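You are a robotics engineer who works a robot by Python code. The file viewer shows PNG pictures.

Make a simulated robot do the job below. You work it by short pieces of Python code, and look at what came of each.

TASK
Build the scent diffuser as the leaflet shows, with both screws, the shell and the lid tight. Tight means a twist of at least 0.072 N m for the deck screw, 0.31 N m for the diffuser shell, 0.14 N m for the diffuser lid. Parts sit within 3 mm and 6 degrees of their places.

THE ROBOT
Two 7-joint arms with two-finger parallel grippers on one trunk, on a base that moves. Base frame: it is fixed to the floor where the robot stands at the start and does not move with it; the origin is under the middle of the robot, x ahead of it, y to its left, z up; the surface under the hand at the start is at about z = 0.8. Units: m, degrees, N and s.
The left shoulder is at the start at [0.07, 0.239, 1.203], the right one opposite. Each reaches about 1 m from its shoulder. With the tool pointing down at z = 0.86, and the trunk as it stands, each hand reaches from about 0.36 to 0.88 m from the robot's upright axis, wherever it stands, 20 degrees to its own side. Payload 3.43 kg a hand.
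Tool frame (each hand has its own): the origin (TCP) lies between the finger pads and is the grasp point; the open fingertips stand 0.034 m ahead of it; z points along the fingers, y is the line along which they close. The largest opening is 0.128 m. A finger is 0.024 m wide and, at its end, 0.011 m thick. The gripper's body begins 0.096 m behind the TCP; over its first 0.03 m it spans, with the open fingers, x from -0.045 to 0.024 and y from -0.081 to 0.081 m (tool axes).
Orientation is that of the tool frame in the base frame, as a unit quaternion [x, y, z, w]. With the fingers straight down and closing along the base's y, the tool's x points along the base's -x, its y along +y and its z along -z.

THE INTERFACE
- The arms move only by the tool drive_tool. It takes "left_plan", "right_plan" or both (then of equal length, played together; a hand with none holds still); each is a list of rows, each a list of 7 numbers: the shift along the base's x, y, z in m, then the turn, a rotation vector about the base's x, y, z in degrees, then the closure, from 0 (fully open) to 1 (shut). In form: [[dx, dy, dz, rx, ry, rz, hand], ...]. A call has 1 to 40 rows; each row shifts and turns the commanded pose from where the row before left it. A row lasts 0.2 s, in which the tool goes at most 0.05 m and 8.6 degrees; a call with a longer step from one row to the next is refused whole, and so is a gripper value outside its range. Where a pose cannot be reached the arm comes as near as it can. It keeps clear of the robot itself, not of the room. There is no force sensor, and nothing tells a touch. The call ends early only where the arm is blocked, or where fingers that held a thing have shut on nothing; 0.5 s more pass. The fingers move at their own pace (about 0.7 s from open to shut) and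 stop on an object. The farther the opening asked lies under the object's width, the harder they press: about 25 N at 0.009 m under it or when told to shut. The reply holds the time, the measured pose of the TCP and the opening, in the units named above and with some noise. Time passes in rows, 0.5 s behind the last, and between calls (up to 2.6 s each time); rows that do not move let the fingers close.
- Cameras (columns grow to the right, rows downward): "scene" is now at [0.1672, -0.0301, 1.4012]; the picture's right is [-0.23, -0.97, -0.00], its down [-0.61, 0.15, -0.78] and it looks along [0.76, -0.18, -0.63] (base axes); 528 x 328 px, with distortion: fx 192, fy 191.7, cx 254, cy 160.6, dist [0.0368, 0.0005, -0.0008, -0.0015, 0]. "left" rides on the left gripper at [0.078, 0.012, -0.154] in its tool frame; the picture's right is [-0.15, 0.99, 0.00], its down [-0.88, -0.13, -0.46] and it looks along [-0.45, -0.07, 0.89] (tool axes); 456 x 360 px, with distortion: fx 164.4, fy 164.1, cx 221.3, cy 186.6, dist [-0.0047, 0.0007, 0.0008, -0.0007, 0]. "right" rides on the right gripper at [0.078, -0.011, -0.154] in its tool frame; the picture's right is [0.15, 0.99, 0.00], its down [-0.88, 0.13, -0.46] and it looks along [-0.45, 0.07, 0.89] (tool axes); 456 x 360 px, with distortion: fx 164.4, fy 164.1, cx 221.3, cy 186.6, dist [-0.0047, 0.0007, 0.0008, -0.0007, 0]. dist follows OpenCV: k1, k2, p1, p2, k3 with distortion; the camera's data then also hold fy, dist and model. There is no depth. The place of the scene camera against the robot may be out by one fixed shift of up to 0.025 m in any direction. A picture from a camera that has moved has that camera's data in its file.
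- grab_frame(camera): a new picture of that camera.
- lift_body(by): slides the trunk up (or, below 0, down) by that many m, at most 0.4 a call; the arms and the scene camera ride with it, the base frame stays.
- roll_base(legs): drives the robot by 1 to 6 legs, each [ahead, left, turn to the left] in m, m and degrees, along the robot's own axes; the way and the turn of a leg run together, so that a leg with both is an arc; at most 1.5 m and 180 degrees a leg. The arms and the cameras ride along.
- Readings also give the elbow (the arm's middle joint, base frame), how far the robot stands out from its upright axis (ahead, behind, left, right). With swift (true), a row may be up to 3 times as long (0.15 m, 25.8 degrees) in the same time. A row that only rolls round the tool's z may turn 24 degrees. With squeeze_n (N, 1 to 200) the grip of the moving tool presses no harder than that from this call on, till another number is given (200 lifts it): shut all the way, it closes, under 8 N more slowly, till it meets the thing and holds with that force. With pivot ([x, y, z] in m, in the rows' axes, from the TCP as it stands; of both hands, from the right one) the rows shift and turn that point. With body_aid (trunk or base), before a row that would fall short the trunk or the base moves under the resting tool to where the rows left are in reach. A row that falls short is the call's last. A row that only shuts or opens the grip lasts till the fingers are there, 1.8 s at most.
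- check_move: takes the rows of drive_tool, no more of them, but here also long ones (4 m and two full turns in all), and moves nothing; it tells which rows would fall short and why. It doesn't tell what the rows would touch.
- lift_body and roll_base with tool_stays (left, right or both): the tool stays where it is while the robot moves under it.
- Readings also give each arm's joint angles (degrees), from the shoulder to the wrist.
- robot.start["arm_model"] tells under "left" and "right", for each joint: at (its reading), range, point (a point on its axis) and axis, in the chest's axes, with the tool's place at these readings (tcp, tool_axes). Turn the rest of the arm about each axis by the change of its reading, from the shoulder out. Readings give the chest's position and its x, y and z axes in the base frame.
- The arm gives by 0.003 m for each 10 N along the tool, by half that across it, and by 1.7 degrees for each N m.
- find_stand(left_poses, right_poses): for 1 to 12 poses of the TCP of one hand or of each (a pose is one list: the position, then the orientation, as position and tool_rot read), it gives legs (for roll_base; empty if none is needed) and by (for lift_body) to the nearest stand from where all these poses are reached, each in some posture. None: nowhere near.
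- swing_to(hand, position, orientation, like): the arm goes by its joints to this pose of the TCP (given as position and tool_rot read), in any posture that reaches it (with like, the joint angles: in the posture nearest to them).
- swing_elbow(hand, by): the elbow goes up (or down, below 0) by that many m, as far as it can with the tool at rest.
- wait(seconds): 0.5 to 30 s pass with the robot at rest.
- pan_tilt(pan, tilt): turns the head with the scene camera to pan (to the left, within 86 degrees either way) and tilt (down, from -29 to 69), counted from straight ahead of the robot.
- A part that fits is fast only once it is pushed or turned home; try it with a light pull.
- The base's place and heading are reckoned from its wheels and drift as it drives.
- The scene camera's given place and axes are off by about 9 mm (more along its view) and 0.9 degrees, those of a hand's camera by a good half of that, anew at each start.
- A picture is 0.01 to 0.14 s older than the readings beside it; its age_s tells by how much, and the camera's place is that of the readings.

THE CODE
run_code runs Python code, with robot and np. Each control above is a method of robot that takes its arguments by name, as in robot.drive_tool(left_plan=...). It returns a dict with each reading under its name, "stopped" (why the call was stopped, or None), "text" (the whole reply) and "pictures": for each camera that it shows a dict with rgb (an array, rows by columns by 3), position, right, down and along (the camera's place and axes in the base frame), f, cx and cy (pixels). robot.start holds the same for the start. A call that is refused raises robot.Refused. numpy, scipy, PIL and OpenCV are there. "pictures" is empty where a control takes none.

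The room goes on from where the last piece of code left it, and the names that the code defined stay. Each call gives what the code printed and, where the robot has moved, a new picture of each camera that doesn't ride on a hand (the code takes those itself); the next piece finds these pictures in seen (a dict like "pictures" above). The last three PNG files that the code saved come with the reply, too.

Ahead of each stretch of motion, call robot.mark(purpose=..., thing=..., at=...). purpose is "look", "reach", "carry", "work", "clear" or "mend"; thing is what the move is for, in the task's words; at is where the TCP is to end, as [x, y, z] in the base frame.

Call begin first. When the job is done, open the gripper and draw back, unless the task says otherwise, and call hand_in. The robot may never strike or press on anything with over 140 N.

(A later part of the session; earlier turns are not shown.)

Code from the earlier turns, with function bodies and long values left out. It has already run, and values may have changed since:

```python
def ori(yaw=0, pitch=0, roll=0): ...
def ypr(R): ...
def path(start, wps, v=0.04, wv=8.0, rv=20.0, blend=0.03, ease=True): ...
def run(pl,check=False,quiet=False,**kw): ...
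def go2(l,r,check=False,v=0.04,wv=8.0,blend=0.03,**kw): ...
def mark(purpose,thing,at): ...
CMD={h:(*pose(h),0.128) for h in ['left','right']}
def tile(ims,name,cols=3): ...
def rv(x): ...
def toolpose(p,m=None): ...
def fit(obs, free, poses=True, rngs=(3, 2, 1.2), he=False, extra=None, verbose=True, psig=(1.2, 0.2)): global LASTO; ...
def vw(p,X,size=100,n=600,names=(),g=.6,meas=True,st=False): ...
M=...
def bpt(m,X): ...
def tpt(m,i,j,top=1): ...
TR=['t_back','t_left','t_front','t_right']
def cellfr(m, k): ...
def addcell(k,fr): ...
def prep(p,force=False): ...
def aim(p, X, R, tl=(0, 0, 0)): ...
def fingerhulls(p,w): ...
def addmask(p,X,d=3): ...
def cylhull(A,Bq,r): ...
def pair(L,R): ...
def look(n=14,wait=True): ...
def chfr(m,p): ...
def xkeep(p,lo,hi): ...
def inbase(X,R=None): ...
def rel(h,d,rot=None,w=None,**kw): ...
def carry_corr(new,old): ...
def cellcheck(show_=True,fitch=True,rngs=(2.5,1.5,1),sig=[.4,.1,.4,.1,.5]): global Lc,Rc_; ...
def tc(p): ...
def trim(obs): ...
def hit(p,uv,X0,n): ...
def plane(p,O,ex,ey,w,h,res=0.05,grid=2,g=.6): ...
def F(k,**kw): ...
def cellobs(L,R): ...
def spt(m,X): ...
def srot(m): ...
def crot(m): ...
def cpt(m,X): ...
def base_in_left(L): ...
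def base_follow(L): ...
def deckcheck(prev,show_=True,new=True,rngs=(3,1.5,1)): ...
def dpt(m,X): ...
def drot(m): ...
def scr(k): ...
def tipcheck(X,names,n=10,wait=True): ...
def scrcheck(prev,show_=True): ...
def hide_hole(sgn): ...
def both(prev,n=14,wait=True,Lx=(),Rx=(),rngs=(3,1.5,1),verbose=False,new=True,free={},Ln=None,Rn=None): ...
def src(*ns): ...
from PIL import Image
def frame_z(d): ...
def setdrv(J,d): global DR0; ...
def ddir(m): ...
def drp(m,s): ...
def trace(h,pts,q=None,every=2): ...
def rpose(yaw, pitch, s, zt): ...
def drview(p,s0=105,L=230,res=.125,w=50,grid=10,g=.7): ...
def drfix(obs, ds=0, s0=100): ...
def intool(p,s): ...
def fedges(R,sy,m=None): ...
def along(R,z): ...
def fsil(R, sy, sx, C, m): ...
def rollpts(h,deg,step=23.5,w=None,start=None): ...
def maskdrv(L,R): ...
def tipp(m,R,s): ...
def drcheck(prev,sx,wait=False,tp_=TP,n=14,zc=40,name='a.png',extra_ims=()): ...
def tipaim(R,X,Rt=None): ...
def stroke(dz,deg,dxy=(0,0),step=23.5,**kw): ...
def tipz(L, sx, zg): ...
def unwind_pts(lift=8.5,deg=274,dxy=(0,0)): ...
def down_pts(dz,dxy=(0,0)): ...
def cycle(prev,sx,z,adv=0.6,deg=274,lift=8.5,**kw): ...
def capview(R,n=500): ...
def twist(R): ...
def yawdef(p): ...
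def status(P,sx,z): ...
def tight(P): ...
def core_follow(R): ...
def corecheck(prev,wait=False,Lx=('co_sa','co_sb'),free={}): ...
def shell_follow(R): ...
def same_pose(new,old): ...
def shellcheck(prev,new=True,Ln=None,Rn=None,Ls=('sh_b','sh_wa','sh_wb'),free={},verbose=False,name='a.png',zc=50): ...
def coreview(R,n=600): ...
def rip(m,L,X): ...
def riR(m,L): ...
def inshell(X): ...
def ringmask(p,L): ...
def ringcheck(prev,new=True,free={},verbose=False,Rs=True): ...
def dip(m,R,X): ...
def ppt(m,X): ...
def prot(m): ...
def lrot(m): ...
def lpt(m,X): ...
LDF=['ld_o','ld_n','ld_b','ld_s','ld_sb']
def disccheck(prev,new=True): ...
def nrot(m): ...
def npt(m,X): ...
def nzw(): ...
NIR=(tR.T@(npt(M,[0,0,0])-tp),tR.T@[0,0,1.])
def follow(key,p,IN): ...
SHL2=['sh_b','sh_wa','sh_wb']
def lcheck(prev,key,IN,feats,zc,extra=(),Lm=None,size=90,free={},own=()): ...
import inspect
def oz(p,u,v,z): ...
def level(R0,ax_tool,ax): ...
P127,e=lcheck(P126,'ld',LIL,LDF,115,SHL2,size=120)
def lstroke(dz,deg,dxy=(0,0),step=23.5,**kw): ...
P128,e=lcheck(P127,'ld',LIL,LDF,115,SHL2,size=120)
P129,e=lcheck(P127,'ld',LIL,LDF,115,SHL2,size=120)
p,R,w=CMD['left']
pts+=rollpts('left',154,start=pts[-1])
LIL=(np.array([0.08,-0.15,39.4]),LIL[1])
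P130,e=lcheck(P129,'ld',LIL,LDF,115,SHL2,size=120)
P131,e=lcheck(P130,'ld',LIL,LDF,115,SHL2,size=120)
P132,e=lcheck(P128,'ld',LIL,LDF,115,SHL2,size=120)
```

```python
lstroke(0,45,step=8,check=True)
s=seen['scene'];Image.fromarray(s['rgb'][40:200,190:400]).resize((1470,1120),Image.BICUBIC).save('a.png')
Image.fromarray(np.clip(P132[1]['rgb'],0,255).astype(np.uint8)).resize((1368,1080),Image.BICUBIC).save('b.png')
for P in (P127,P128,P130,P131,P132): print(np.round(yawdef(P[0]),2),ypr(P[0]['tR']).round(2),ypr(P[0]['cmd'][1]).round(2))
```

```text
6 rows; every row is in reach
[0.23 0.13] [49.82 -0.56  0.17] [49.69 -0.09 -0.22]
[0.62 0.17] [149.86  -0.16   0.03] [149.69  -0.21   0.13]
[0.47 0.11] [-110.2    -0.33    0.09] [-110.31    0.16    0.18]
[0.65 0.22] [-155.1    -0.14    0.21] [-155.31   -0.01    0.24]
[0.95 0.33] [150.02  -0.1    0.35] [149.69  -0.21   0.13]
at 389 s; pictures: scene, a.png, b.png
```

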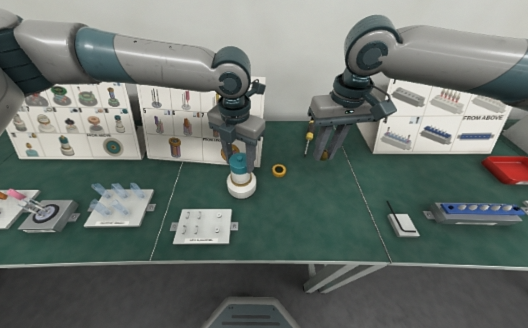

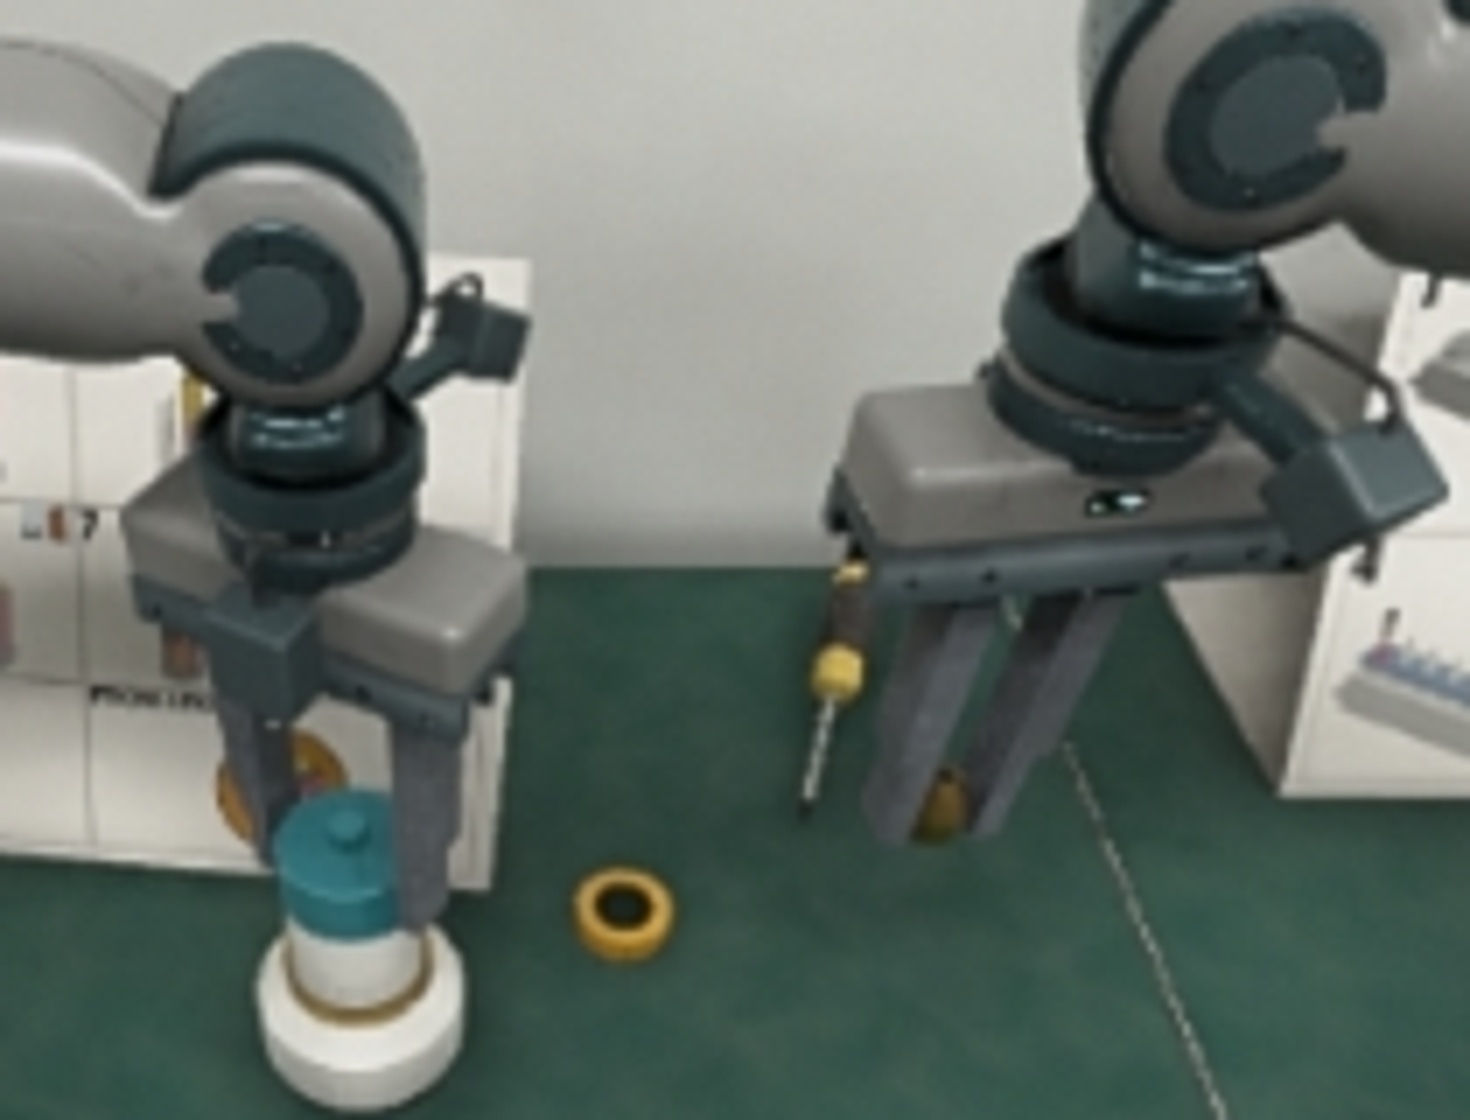

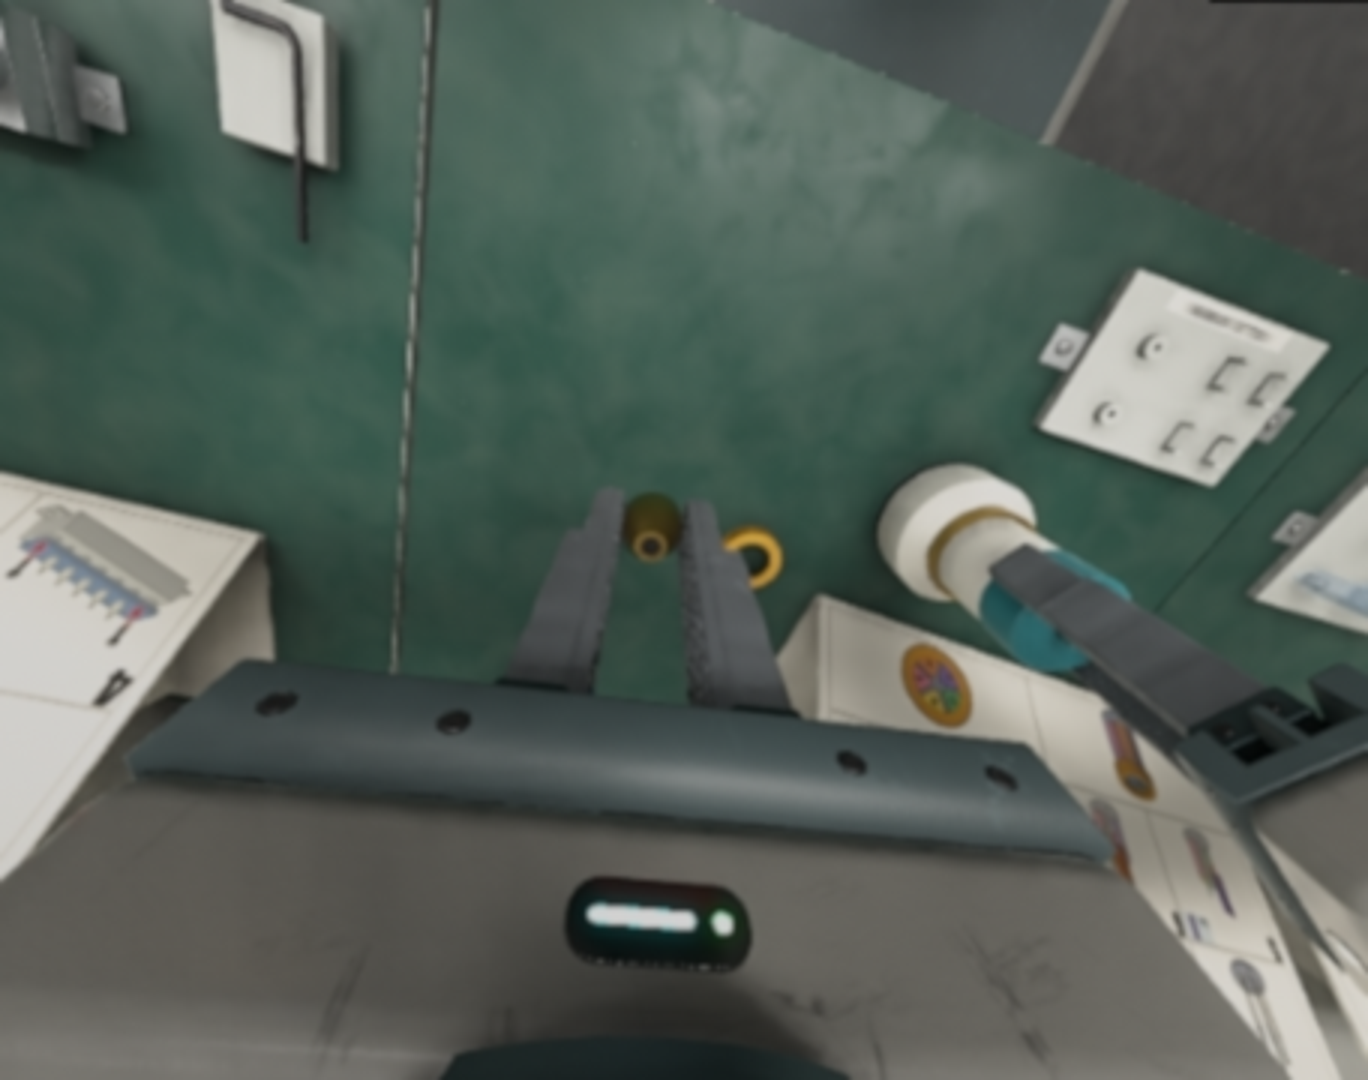

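```python
lstroke(-1,25,step=8)
P133,e=lcheck(P132,'ld',LIL,LDF,115,SHL2,size=120)
```

```text
left t 390.1 p [0.923  0.2735 0.9511] ypr [125.57  -0.41   0.23] w 0.0588 | meas-cmd mm [1.5 0.6 4.2] deg [-0.26  0.07  0.88] q [93.6, 21.9, -96.6, 110.7, 90.9, -83.4, -145.5]
ld [  2.36  -0.69 103.85] tilt [-0.2   0.16] tc [ 1.7 -0.5  3.6] yawdef [1.44 0.88] sh [921.   272.45   7.9   -0.25   0.  ] n 103
at 390 s; pictures: scene, a.png
```

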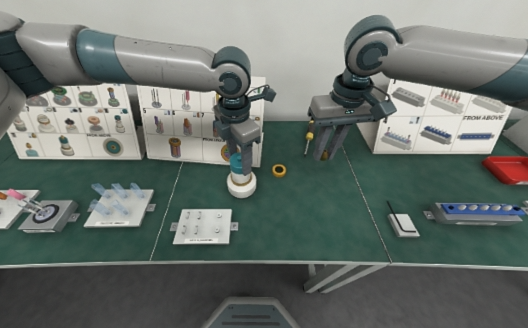

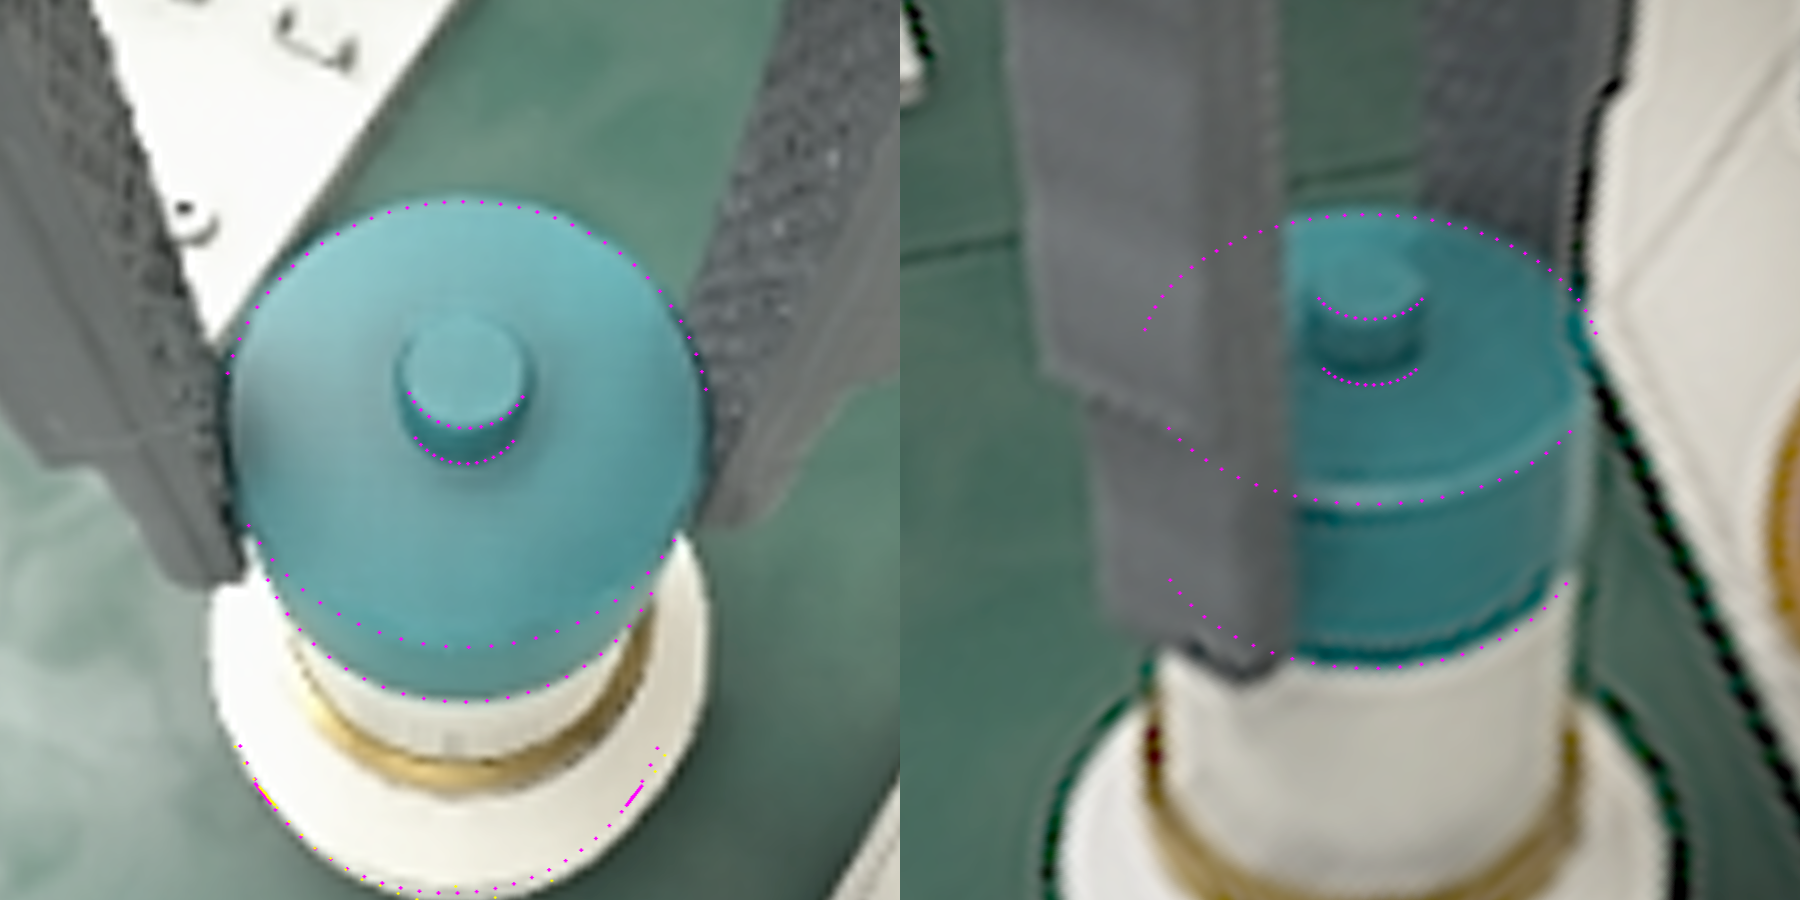

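```python
mark('clear','diffuser lid',[0.915,0.50,1.0])
p,R,w=CMD['left'];p1=p+np.array([0.5,0,3.8])/1000
run({'left':[(p1,R,0.0),(p1,R,0.0),(p1,R,0.078)]})
L,R=look(14,False);M[L['key']]=M[P133[0]['key']].copy();same_pose(R,P132[1]);pair(L,R);P134=(L,R)
M['sh'][:2]+=[1.8,-0.4]
fit([(L,TR+['or_o','or_i']+SHL2),(R,TR+['or_o','or_i']+SHL2)],{'sh':[3,3,1e-3,1e-3,1e-3]},rngs=(3,2,1.2))
def lid_on(z=104.2):
    X=spt(M,[0,0,z]);M['ld']=np.array([X[0],X[1],X[2]-M['zt'],M['sh'][3],M['sh'][4]])
lid_on()
tile([vw(p,spt(M,[0,0,100]),150,900,LDF+SHL2,g=.8) for p in(L,R)],'a.png',2)
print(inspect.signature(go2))
```

```text
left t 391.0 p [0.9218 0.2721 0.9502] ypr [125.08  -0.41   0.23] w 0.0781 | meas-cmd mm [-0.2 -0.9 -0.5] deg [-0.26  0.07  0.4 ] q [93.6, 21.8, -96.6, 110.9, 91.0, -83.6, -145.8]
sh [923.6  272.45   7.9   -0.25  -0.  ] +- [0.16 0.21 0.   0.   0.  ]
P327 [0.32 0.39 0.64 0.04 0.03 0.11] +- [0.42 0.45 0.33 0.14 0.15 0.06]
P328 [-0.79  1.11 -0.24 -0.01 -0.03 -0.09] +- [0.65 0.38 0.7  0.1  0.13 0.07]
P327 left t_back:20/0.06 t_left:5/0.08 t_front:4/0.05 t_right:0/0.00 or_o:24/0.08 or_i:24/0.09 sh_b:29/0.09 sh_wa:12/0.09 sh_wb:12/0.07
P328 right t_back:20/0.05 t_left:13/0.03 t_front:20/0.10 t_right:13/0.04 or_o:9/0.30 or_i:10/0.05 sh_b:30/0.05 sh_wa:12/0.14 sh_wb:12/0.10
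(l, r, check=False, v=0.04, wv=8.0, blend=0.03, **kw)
at 391 s; pictures: scene, a.png
```

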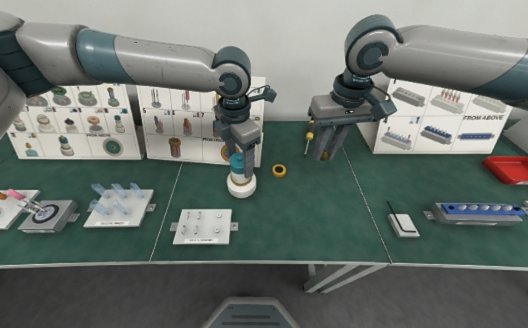

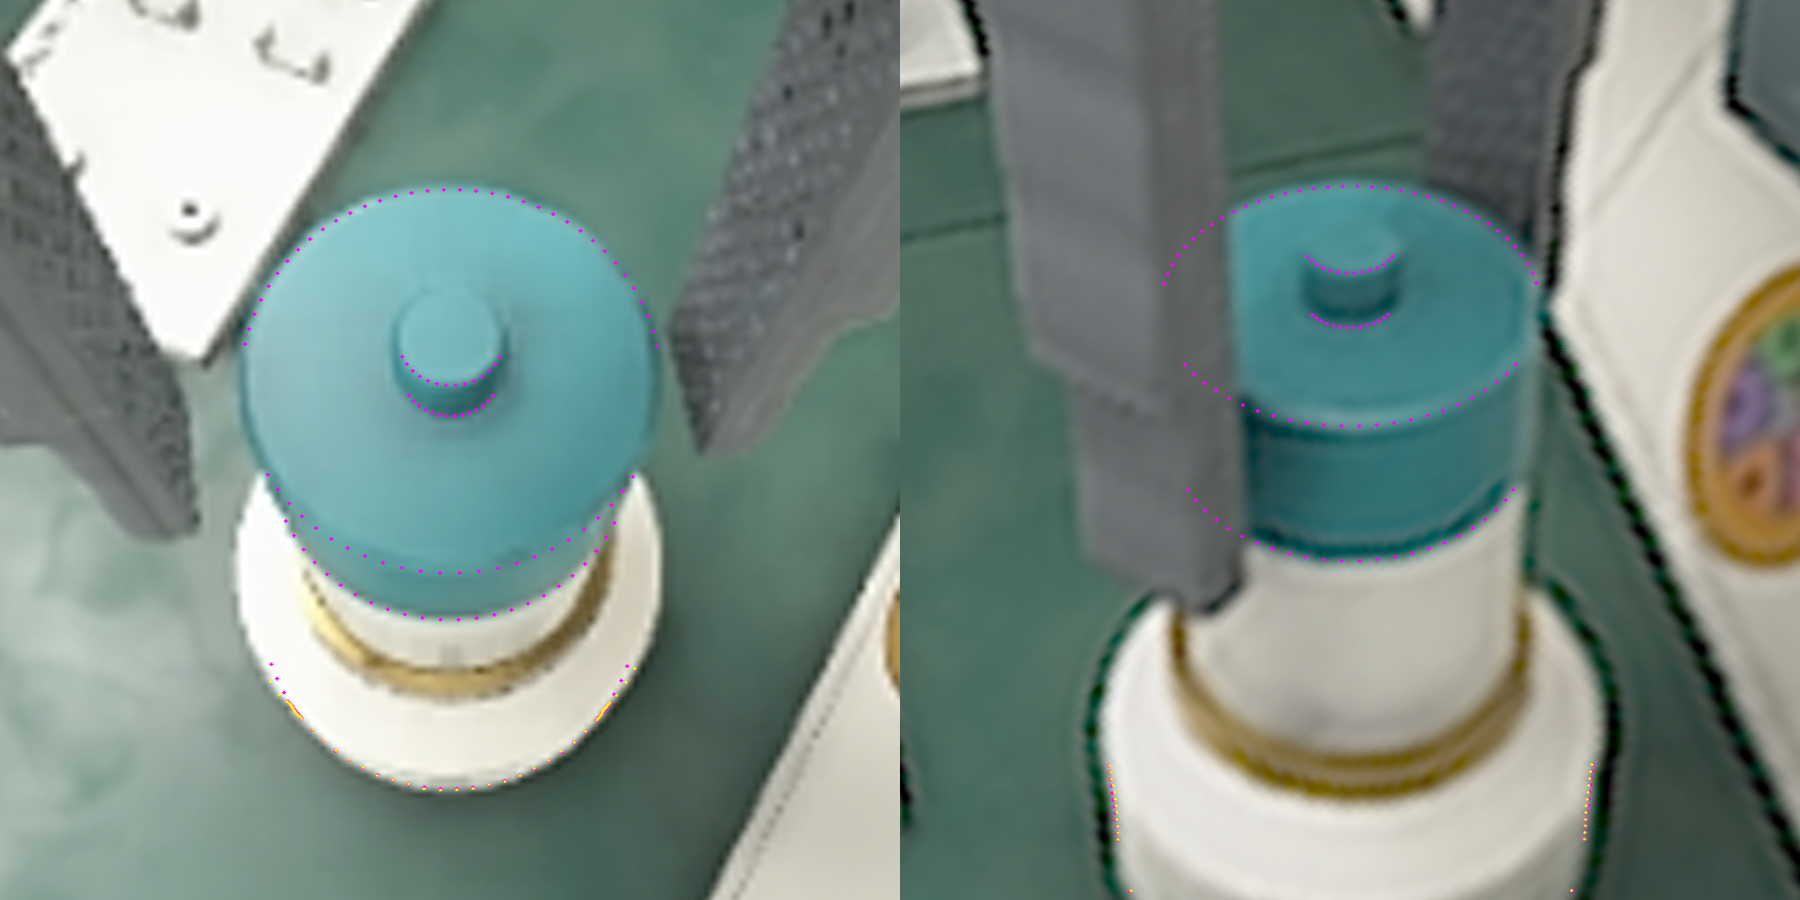

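```python
p,R,w=CMD['left']
lp=path(CMD['left'],[(p+[0,0,.07],R,0.078),(np.array([0.915,0.495,1.015]),ori(186),0.078)],blend=0.02)
Rt=level(ori(60),NIR[1],np.array([0,0.002,1.]))
Xn=spt(M,[0,0,149])-Rt@NIR[0];pn=(Xn-np.array([1.2,0,-1]))/1000;print(pn)
rp=path(CMD['right'],[(pn+[0,0,.025],Rt,0.0),(pn,Rt,0.0)],blend=0.02)
rp=[CMD['right']]*3+rp
n=max(len(lp),len(rp));lp+= [lp[-1]]*(n-len(lp));rp+=[rp[-1]]*(n-len(rp))
for a,b in zip(lp,rp): print(a[0].round(3),ypr(a[1]).round(),b[0].round(3),ypr(b[1]).round(),round(a[0][1]-b[0][1],3))
r=run({'left':lp,'right':rp},check=True)
```

```text
[0.9219 0.273  0.9934]
[0.922 0.273 0.971] [125.  -0.   0.] [0.915 0.045 0.995] [ 8. -0.  0.] 0.228
[0.922 0.274 1.009] [125.  -0.   0.] [0.915 0.045 0.995] [ 8. -0.  0.] 0.229
[0.921 0.295 1.02 ] [131.  -0.   0.] [0.915 0.045 0.995] [ 8. -0.  0.] 0.25
[0.92  0.322 1.019] [138.  -0.   0.] [0.916 0.062 0.997] [12. -0. -0.] 0.26
[0.92  0.349 1.019] [146.  -0.   0.] [0.916 0.094 1.   ] [19. -0. -0.] 0.256
[0.919 0.376 1.018] [153.  -0.   0.] [0.917 0.125 1.003] [26. -0. -0.] 0.251
[0.918 0.404 1.017] [161.  -0.   0.] [0.918 0.156 1.006] [33. -0. -0.] 0.247
[0.917 0.431 1.017] [168.  -0.   0.] [0.919 0.188 1.01 ] [41. -0. -0.] 0.243
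[0.916 0.458 1.016] [176.  -0.   0.] [0.92  0.219 1.013] [48. -0. -0.] 0.239
[0.915 0.485 1.015] [-177.   -0.    0.] [0.921 0.25  1.016] [55. -0. -0.] 0.235
[0.915 0.495 1.015] [-174.   -0.    0.] [0.922 0.273 1.006] [60. -0. -0.] 0.222
[0.915 0.495 1.015] [-174.   -0.    0.] [0.922 0.273 0.993] [60. -0. -0.] 0.222
12 rows; every row is in reach
at 391 s; pictures: scene
```

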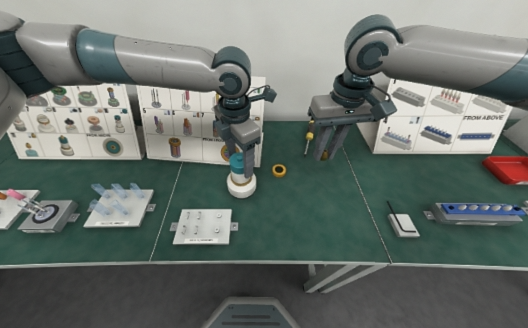

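```python
mark('carry','nozzle',pn+[0,0,-.016])
run({'left':lp,'right':rp})
L,R=look(14);P135=(L,R)
fit([(L,TR+['or_o','or_i']+SHL2),(R,TR+['or_o','or_i']+SHL2)],{},rngs=(4,3,2,1.2))
follow('nz',R,NIR);tp,tR=toolpose(R);print(inshell(tp+tR@NIR[0]),M['nz'],tc(R))
tile([vw(p,spt(M,[0,0,145]),80,900,LDF+['nz_t','nz_b'],g=.7) for p in(L,R)],'a.png',2)
tile([vw(p,spt(M,[0,0,70]),220,900,LDF+SHL2,g=.7) for p in(L,R)],'b.png',2)
```

```text
left t 394.9 p [0.9168 0.4929 1.0129] ypr [-173.69   -0.17    0.19] w 0.0781 | meas-cmd mm [ 1.8 -2.1 -2.1] deg [-0.17 -0.19  0.31] q [101.1, 51.5, -96.3, 120.5, 96.8, -88.2, -104.9]
right t 394.9 p [0.9242 0.2709 0.9908] ypr [59.9  -0.27 -0.18] w 0.0241 | meas-cmd mm [ 2.4 -2.  -2.6] deg [-0.09  0.1  -0.1 ] q [88.5, 12.9, -84.4, 104.0, 89.7, -95.7, 30.8]
P329 [-0.3  -0.26  0.21 -0.2   0.11  0.09] +- [0.57 0.41 0.66 0.11 0.13 0.06]
P330 [-0.19  1.24  0.38 -0.05 -0.03  0.  ] +- [0.46 0.42 0.27 0.12 0.13 0.04]
P329 left t_back:8/0.23 t_left:13/0.27 t_front:9/0.08 t_right:5/0.17 or_o:24/0.07 or_i:24/0.05 sh_b:30/0.16 sh_wa:12/0.05 sh_wb:12/0.15
P330 right t_back:20/0.07 t_left:13/0.09 t_front:20/0.12 t_right:13/0.06 or_o:24/0.05 or_i:24/0.06 sh_b:30/0.18 sh_wa:12/0.11 sh_wb:12/0.09
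[  0.8563  -0.7815 147.7522] [924.4576 272.3126 155.6542  -0.2522   0.0763] [ 2.1 -0.7 -2.2]
at 395 s; pictures: scene, a.png, b.png
```

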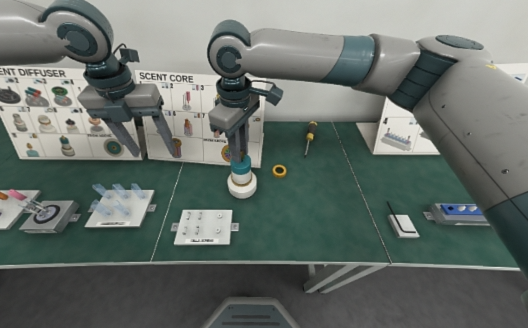

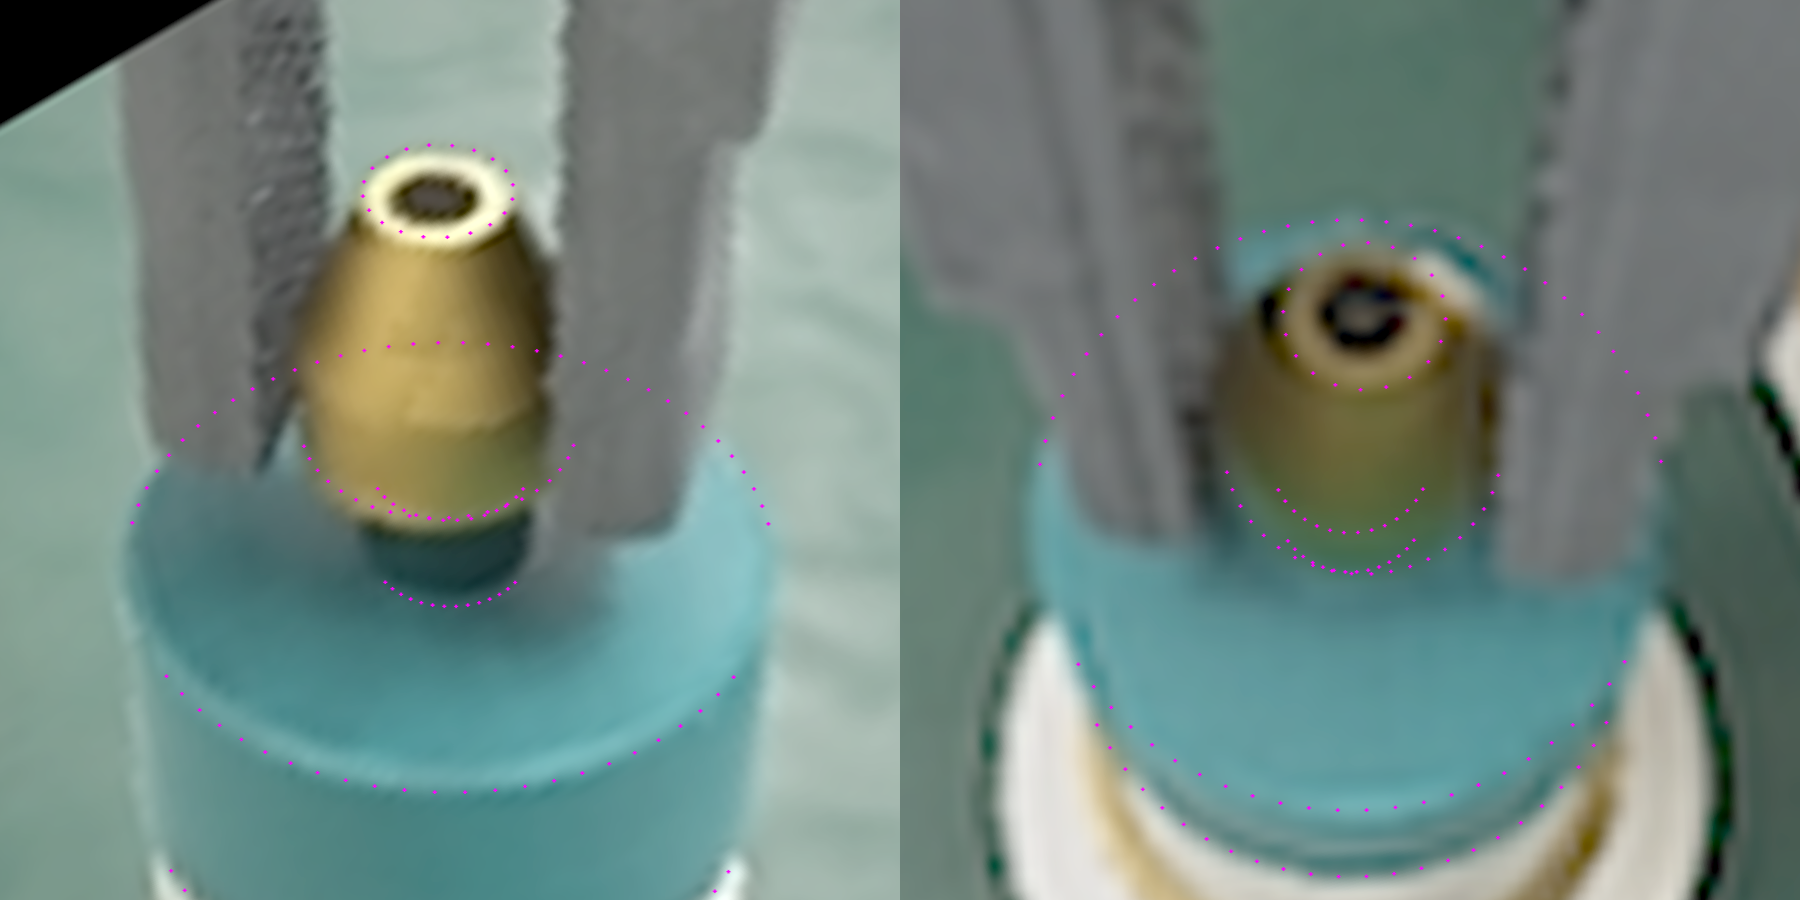

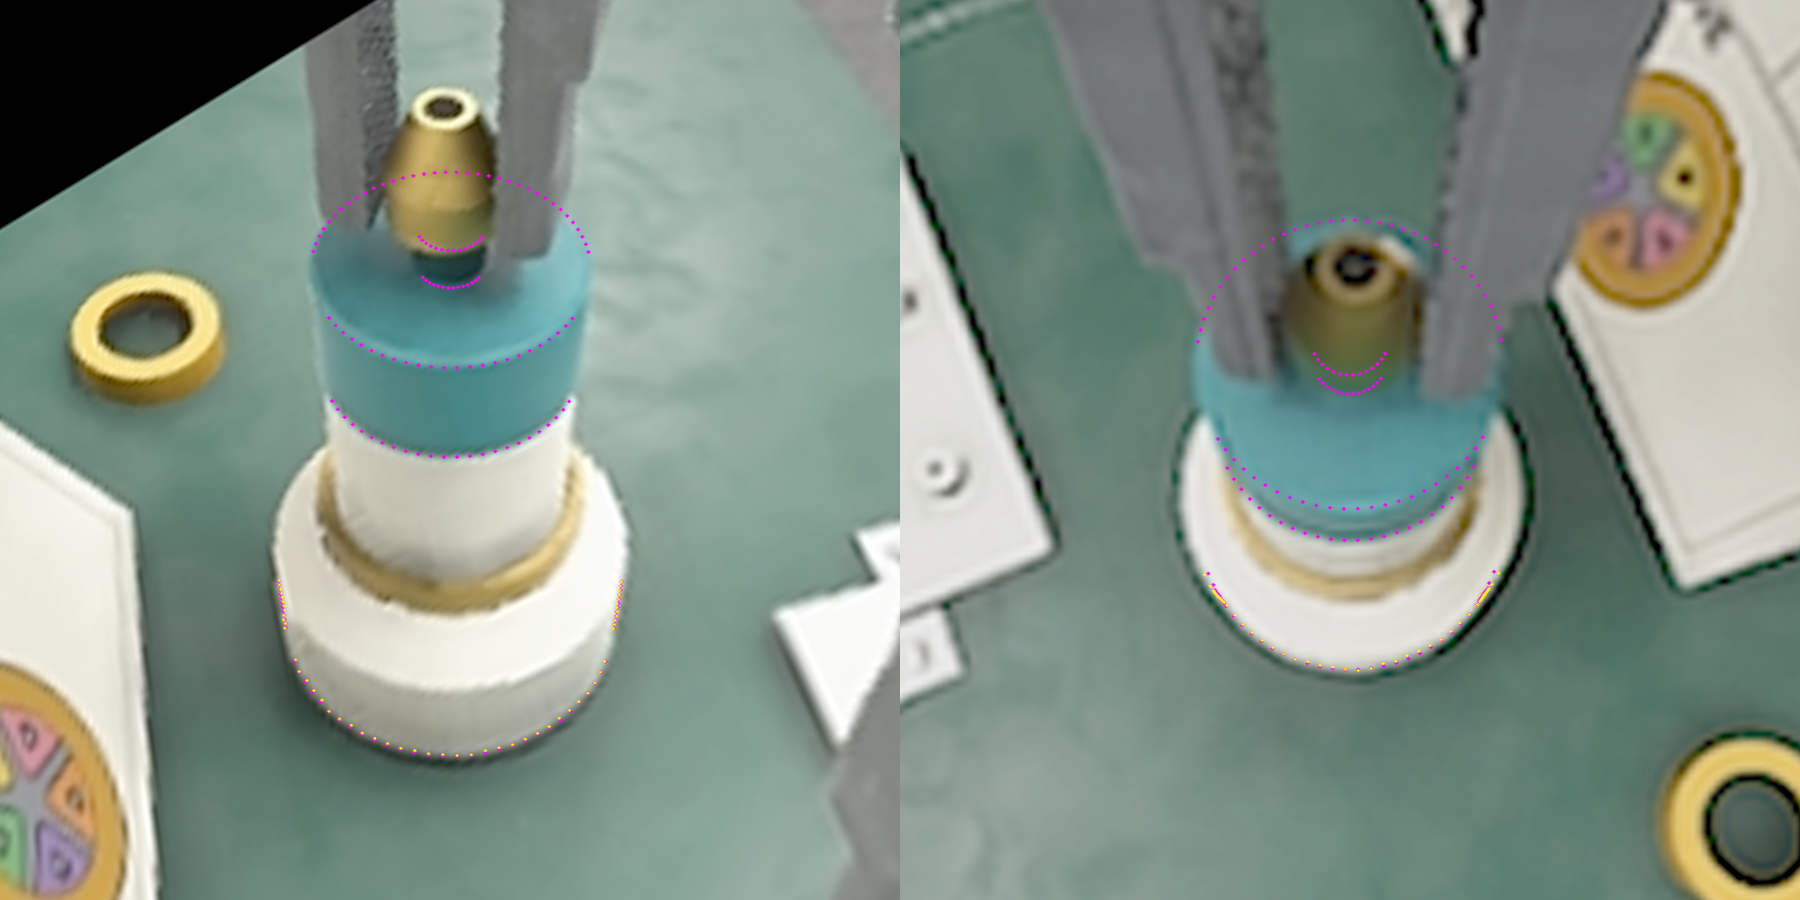

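```python
def nzfit(P,lid=True):
    L,R=P
    if lid:
        lid_on();fit([(L,['ld_o','ld_n','ld_b','ld_sb']),(R,['ld_o','ld_b'])],{'ld':[1,1,.7,1e-3,1e-3]},poses=False,rngs=(1.5,1.2,1))
    follow('nz',R,NIR);a=npt(M,[0,0,0])-lpt(M,[0,0,M['lds'][1]])
    fit([(L,['nz_t','nz_b']),(R,['nz_t'])],{'nz':[1,1,.7,1e-3,1e-3]},poses=False,rngs=(1.5,1.2,1))
    b=npt(M,[0,0,0])-lpt(M,[0,0,M['lds'][1]])
    tp,tR=toolpose(R)
    print('lid in shell',inshell(lpt(M,[0,0,0])).round(2),'nozzle-lid top: by hand',a.round(2),'by fit',b.round(2),'in tool',(tR.T@(npt(M,[0,0,0])-tp)).round(2),'tc',tc(R))
    tile([vw(p,spt(M,[0,0,145]),70,900,LDF+['nz_t','nz_b'],g=.7) for p in(L,R)],'a.png',2)
nzfit(P135);print(M['nzs'])
```

```text
ld [923.3  271.75 111.38  -0.25   0.  ] +- [0.14 0.14 0.19 0.   0.  ]
P329 left ld_o:7/0.14 ld_n:21/0.17 ld_b:4/0.86 ld_sb:14/0.26
P330 right ld_o:3/0.72 ld_b:24/0.11
nz [924.52 272.8  155.35  -0.25   0.08] +- [0.16 0.16 0.17 0.   0.  ]
P329 left nz_t:18/0.32 nz_b:14/0.09
P330 right nz_t:12/0.12
lid in shell [ -0.3   -1.15 103.48] nozzle-lid top: by hand [ 1.15  0.44 15.93] by fit [ 1.21  0.92 15.63] in tool [-0.93 -0.06 36.42] tc [ 2.1 -0.7 -2.2]
[12.2 11.   6.3 26. ]
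at 395 s; pictures: a.png
```

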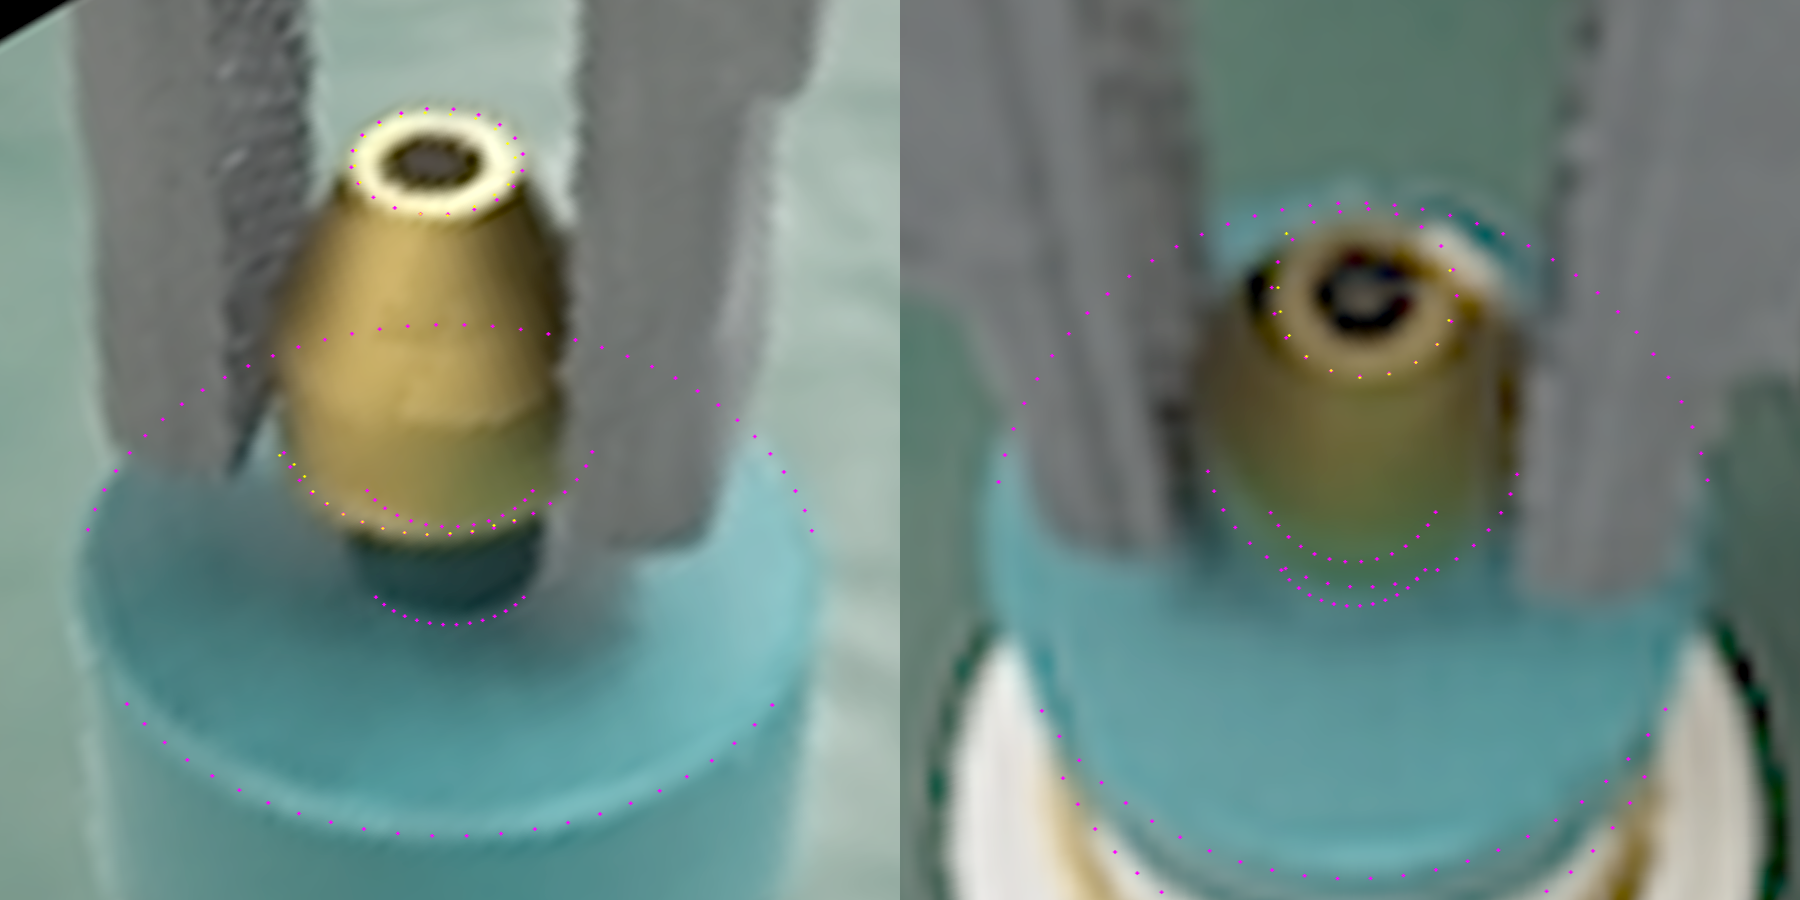

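```python
L,R=P135;M['sh'][3]=-0.05;lid_on()
fit([(L,['ld_o','ld_n','ld_b','ld_sb']),(R,['ld_o','ld_b']),(P134[0],LDF),(P134[1],LDF)],{'ld':[1,1,.7,1e-3,1e-3],'lds':[.5,.5,.5,.5]},poses=False,rngs=(2,1.5,1.2))
print(inshell(lpt(M,[0,0,0])),M['ld'],M['lds'])
O=lpt(M,[0,0,M['lds'][1]-.5])
ims=[]
for p in (L,R):
    im=plane(p,O,np.array([0,-1.,0]),np.array([-1.,0,0]),70,70,res=0.08,grid=5);ims.append(im)
print(type(ims[0]))
tile(ims,'a.png',2)
```

```text
ld [923.5  272.65 110.96  -0.05  -0.  ] +- [0.08 0.06 0.18 0.   0.  ]
lds [29.98 29.74  6.86 39.94] +- [0.06 0.19 0.11 0.26]
P329 left ld_o:8/0.47 ld_n:21/0.06 ld_b:23/0.26 ld_sb:14/0.09
P330 right ld_o:7/0.50 ld_b:24/0.27
P327 left ld_o:32/0.17 ld_n:20/0.34 ld_b:22/0.19 ld_s:14/0.23 ld_sb:14/0.45
P328 right ld_o:10/0.08 ld_n:17/0.11 ld_b:16/0.06 ld_s:14/0.06 ld_sb:14/0.18
[ -0.1052   0.1155 103.0623] [923.4962 272.6548 110.9621  -0.05    -0.    ] [29.9764 29.7388  6.8568 39.9362]
<class 'numpy.ndarray'>
at 395 s; pictures: a.png
```

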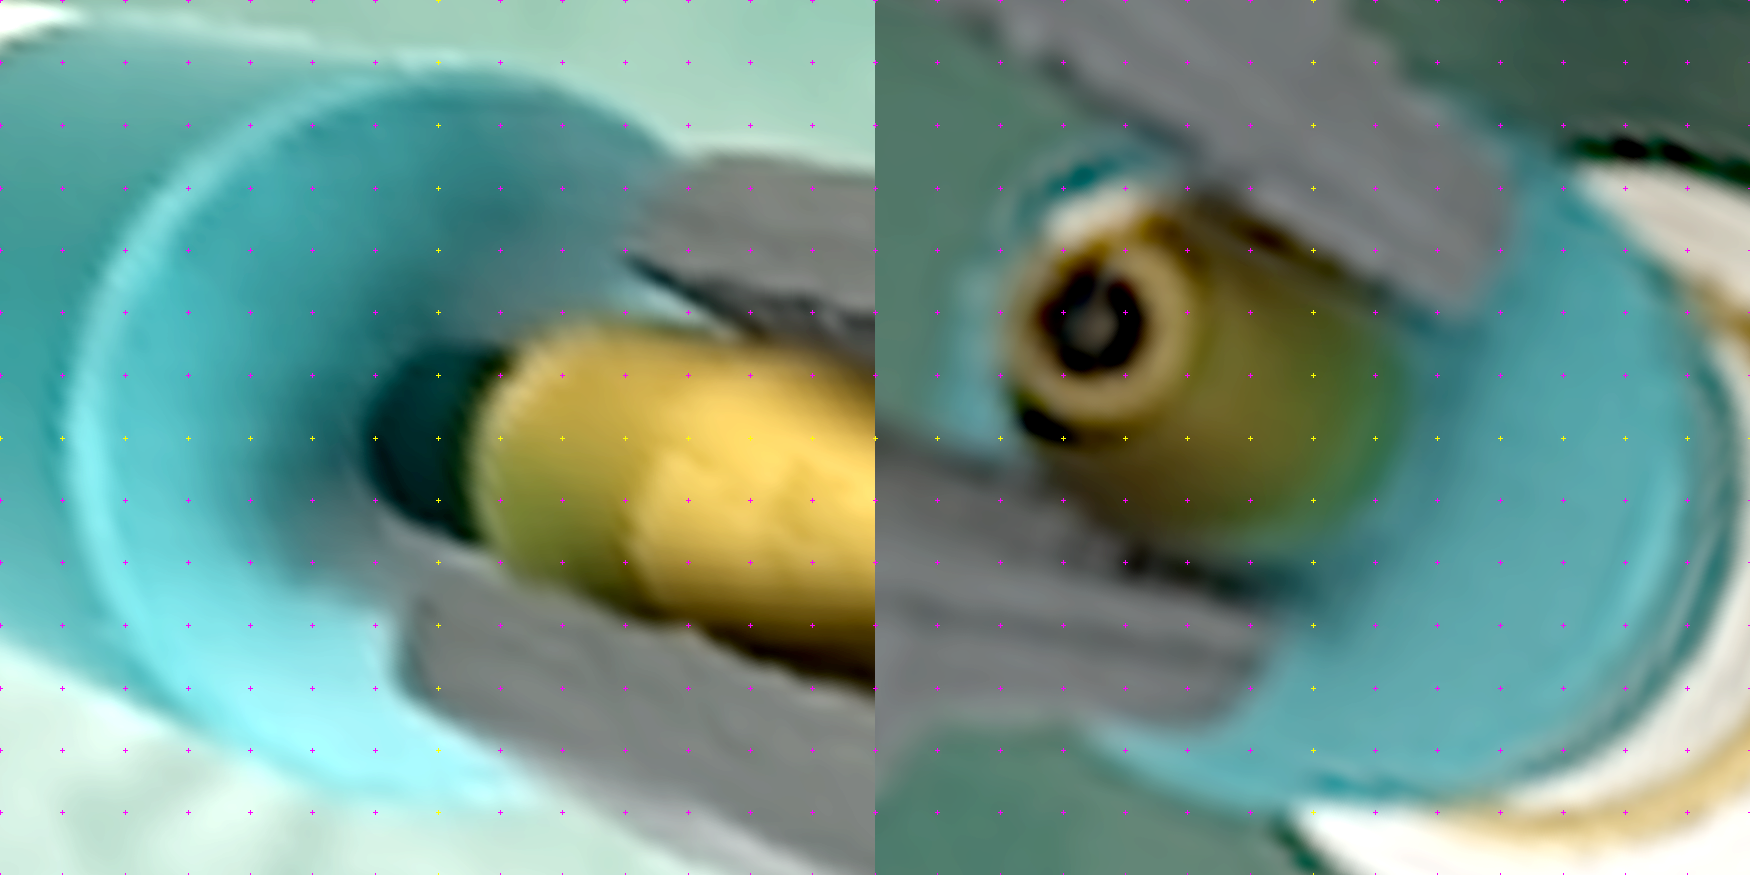

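```python
LD0=M['ld'].copy();NIR=(np.array([-0.7,-0.15,36.27]),NIR[1])
def nzcheck(prev,free={},size=70):
    L,R=look(14,False);M[R['key']]=M[prev[1]['key']].copy();same_pose(L,prev[0]);pair(L,R)
    fit([(L,TR+['or_o','or_i']+SHL2),(R,TR+['or_o','or_i']+SHL2)],free,rngs=(3,2,1.2),verbose=False)
    follow('nz',R,NIR);top=lpt(M,[0,0,M['lds'][1]]);a=npt(M,[0,0,0])-top
    fit([(L,['nz_t','nz_b']),(R,['nz_t'])],{'nz':[1,1,.7,1e-3,1e-3]},poses=False,rngs=(1.5,1.2,1),verbose=False)
    b=npt(M,[0,0,0])-top;tp,tR=toolpose(R)
    print('nozzle-lid top: by hand',a.round(2),'by fit',b.round(2),'in tool',(tR.T@(npt(M,[0,0,0])-tp)).round(2),'tilt',M['nz'][3:].round(2),'tc',tc(R),'sh',M['sh'].round(2))
    tile([vw(p,top+[0,0,10],size,900,LDF+['nz_t','nz_b'],g=.7) for p in(L,R)],'a.png',2)
    return L,R
rel('right',[-1.0,0,-3.6],v=0.002)
P136=nzcheck(P135)
```

```text
right t 396.4 p [0.9218 0.2721 0.9883] ypr [59.9  -0.27 -0.18] w 0.0241 | meas-cmd mm [ 0.9 -0.9 -1.5] deg [-0.09  0.1  -0.1 ] q [88.3, 13.0, -84.5, 104.4, 89.4, -95.6, 31.1]
nozzle-lid top: by hand [-1.13 -0.02 11.93] by fit [-1.17  0.19 11.95] in tool [-0.85 -0.   36.25] tilt [-0.26  0.05] tc [ 1.  -0.6 -1.5] sh [923.6  272.45   7.9   -0.05  -0.  ]
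at 396 s; pictures: scene, a.png
```

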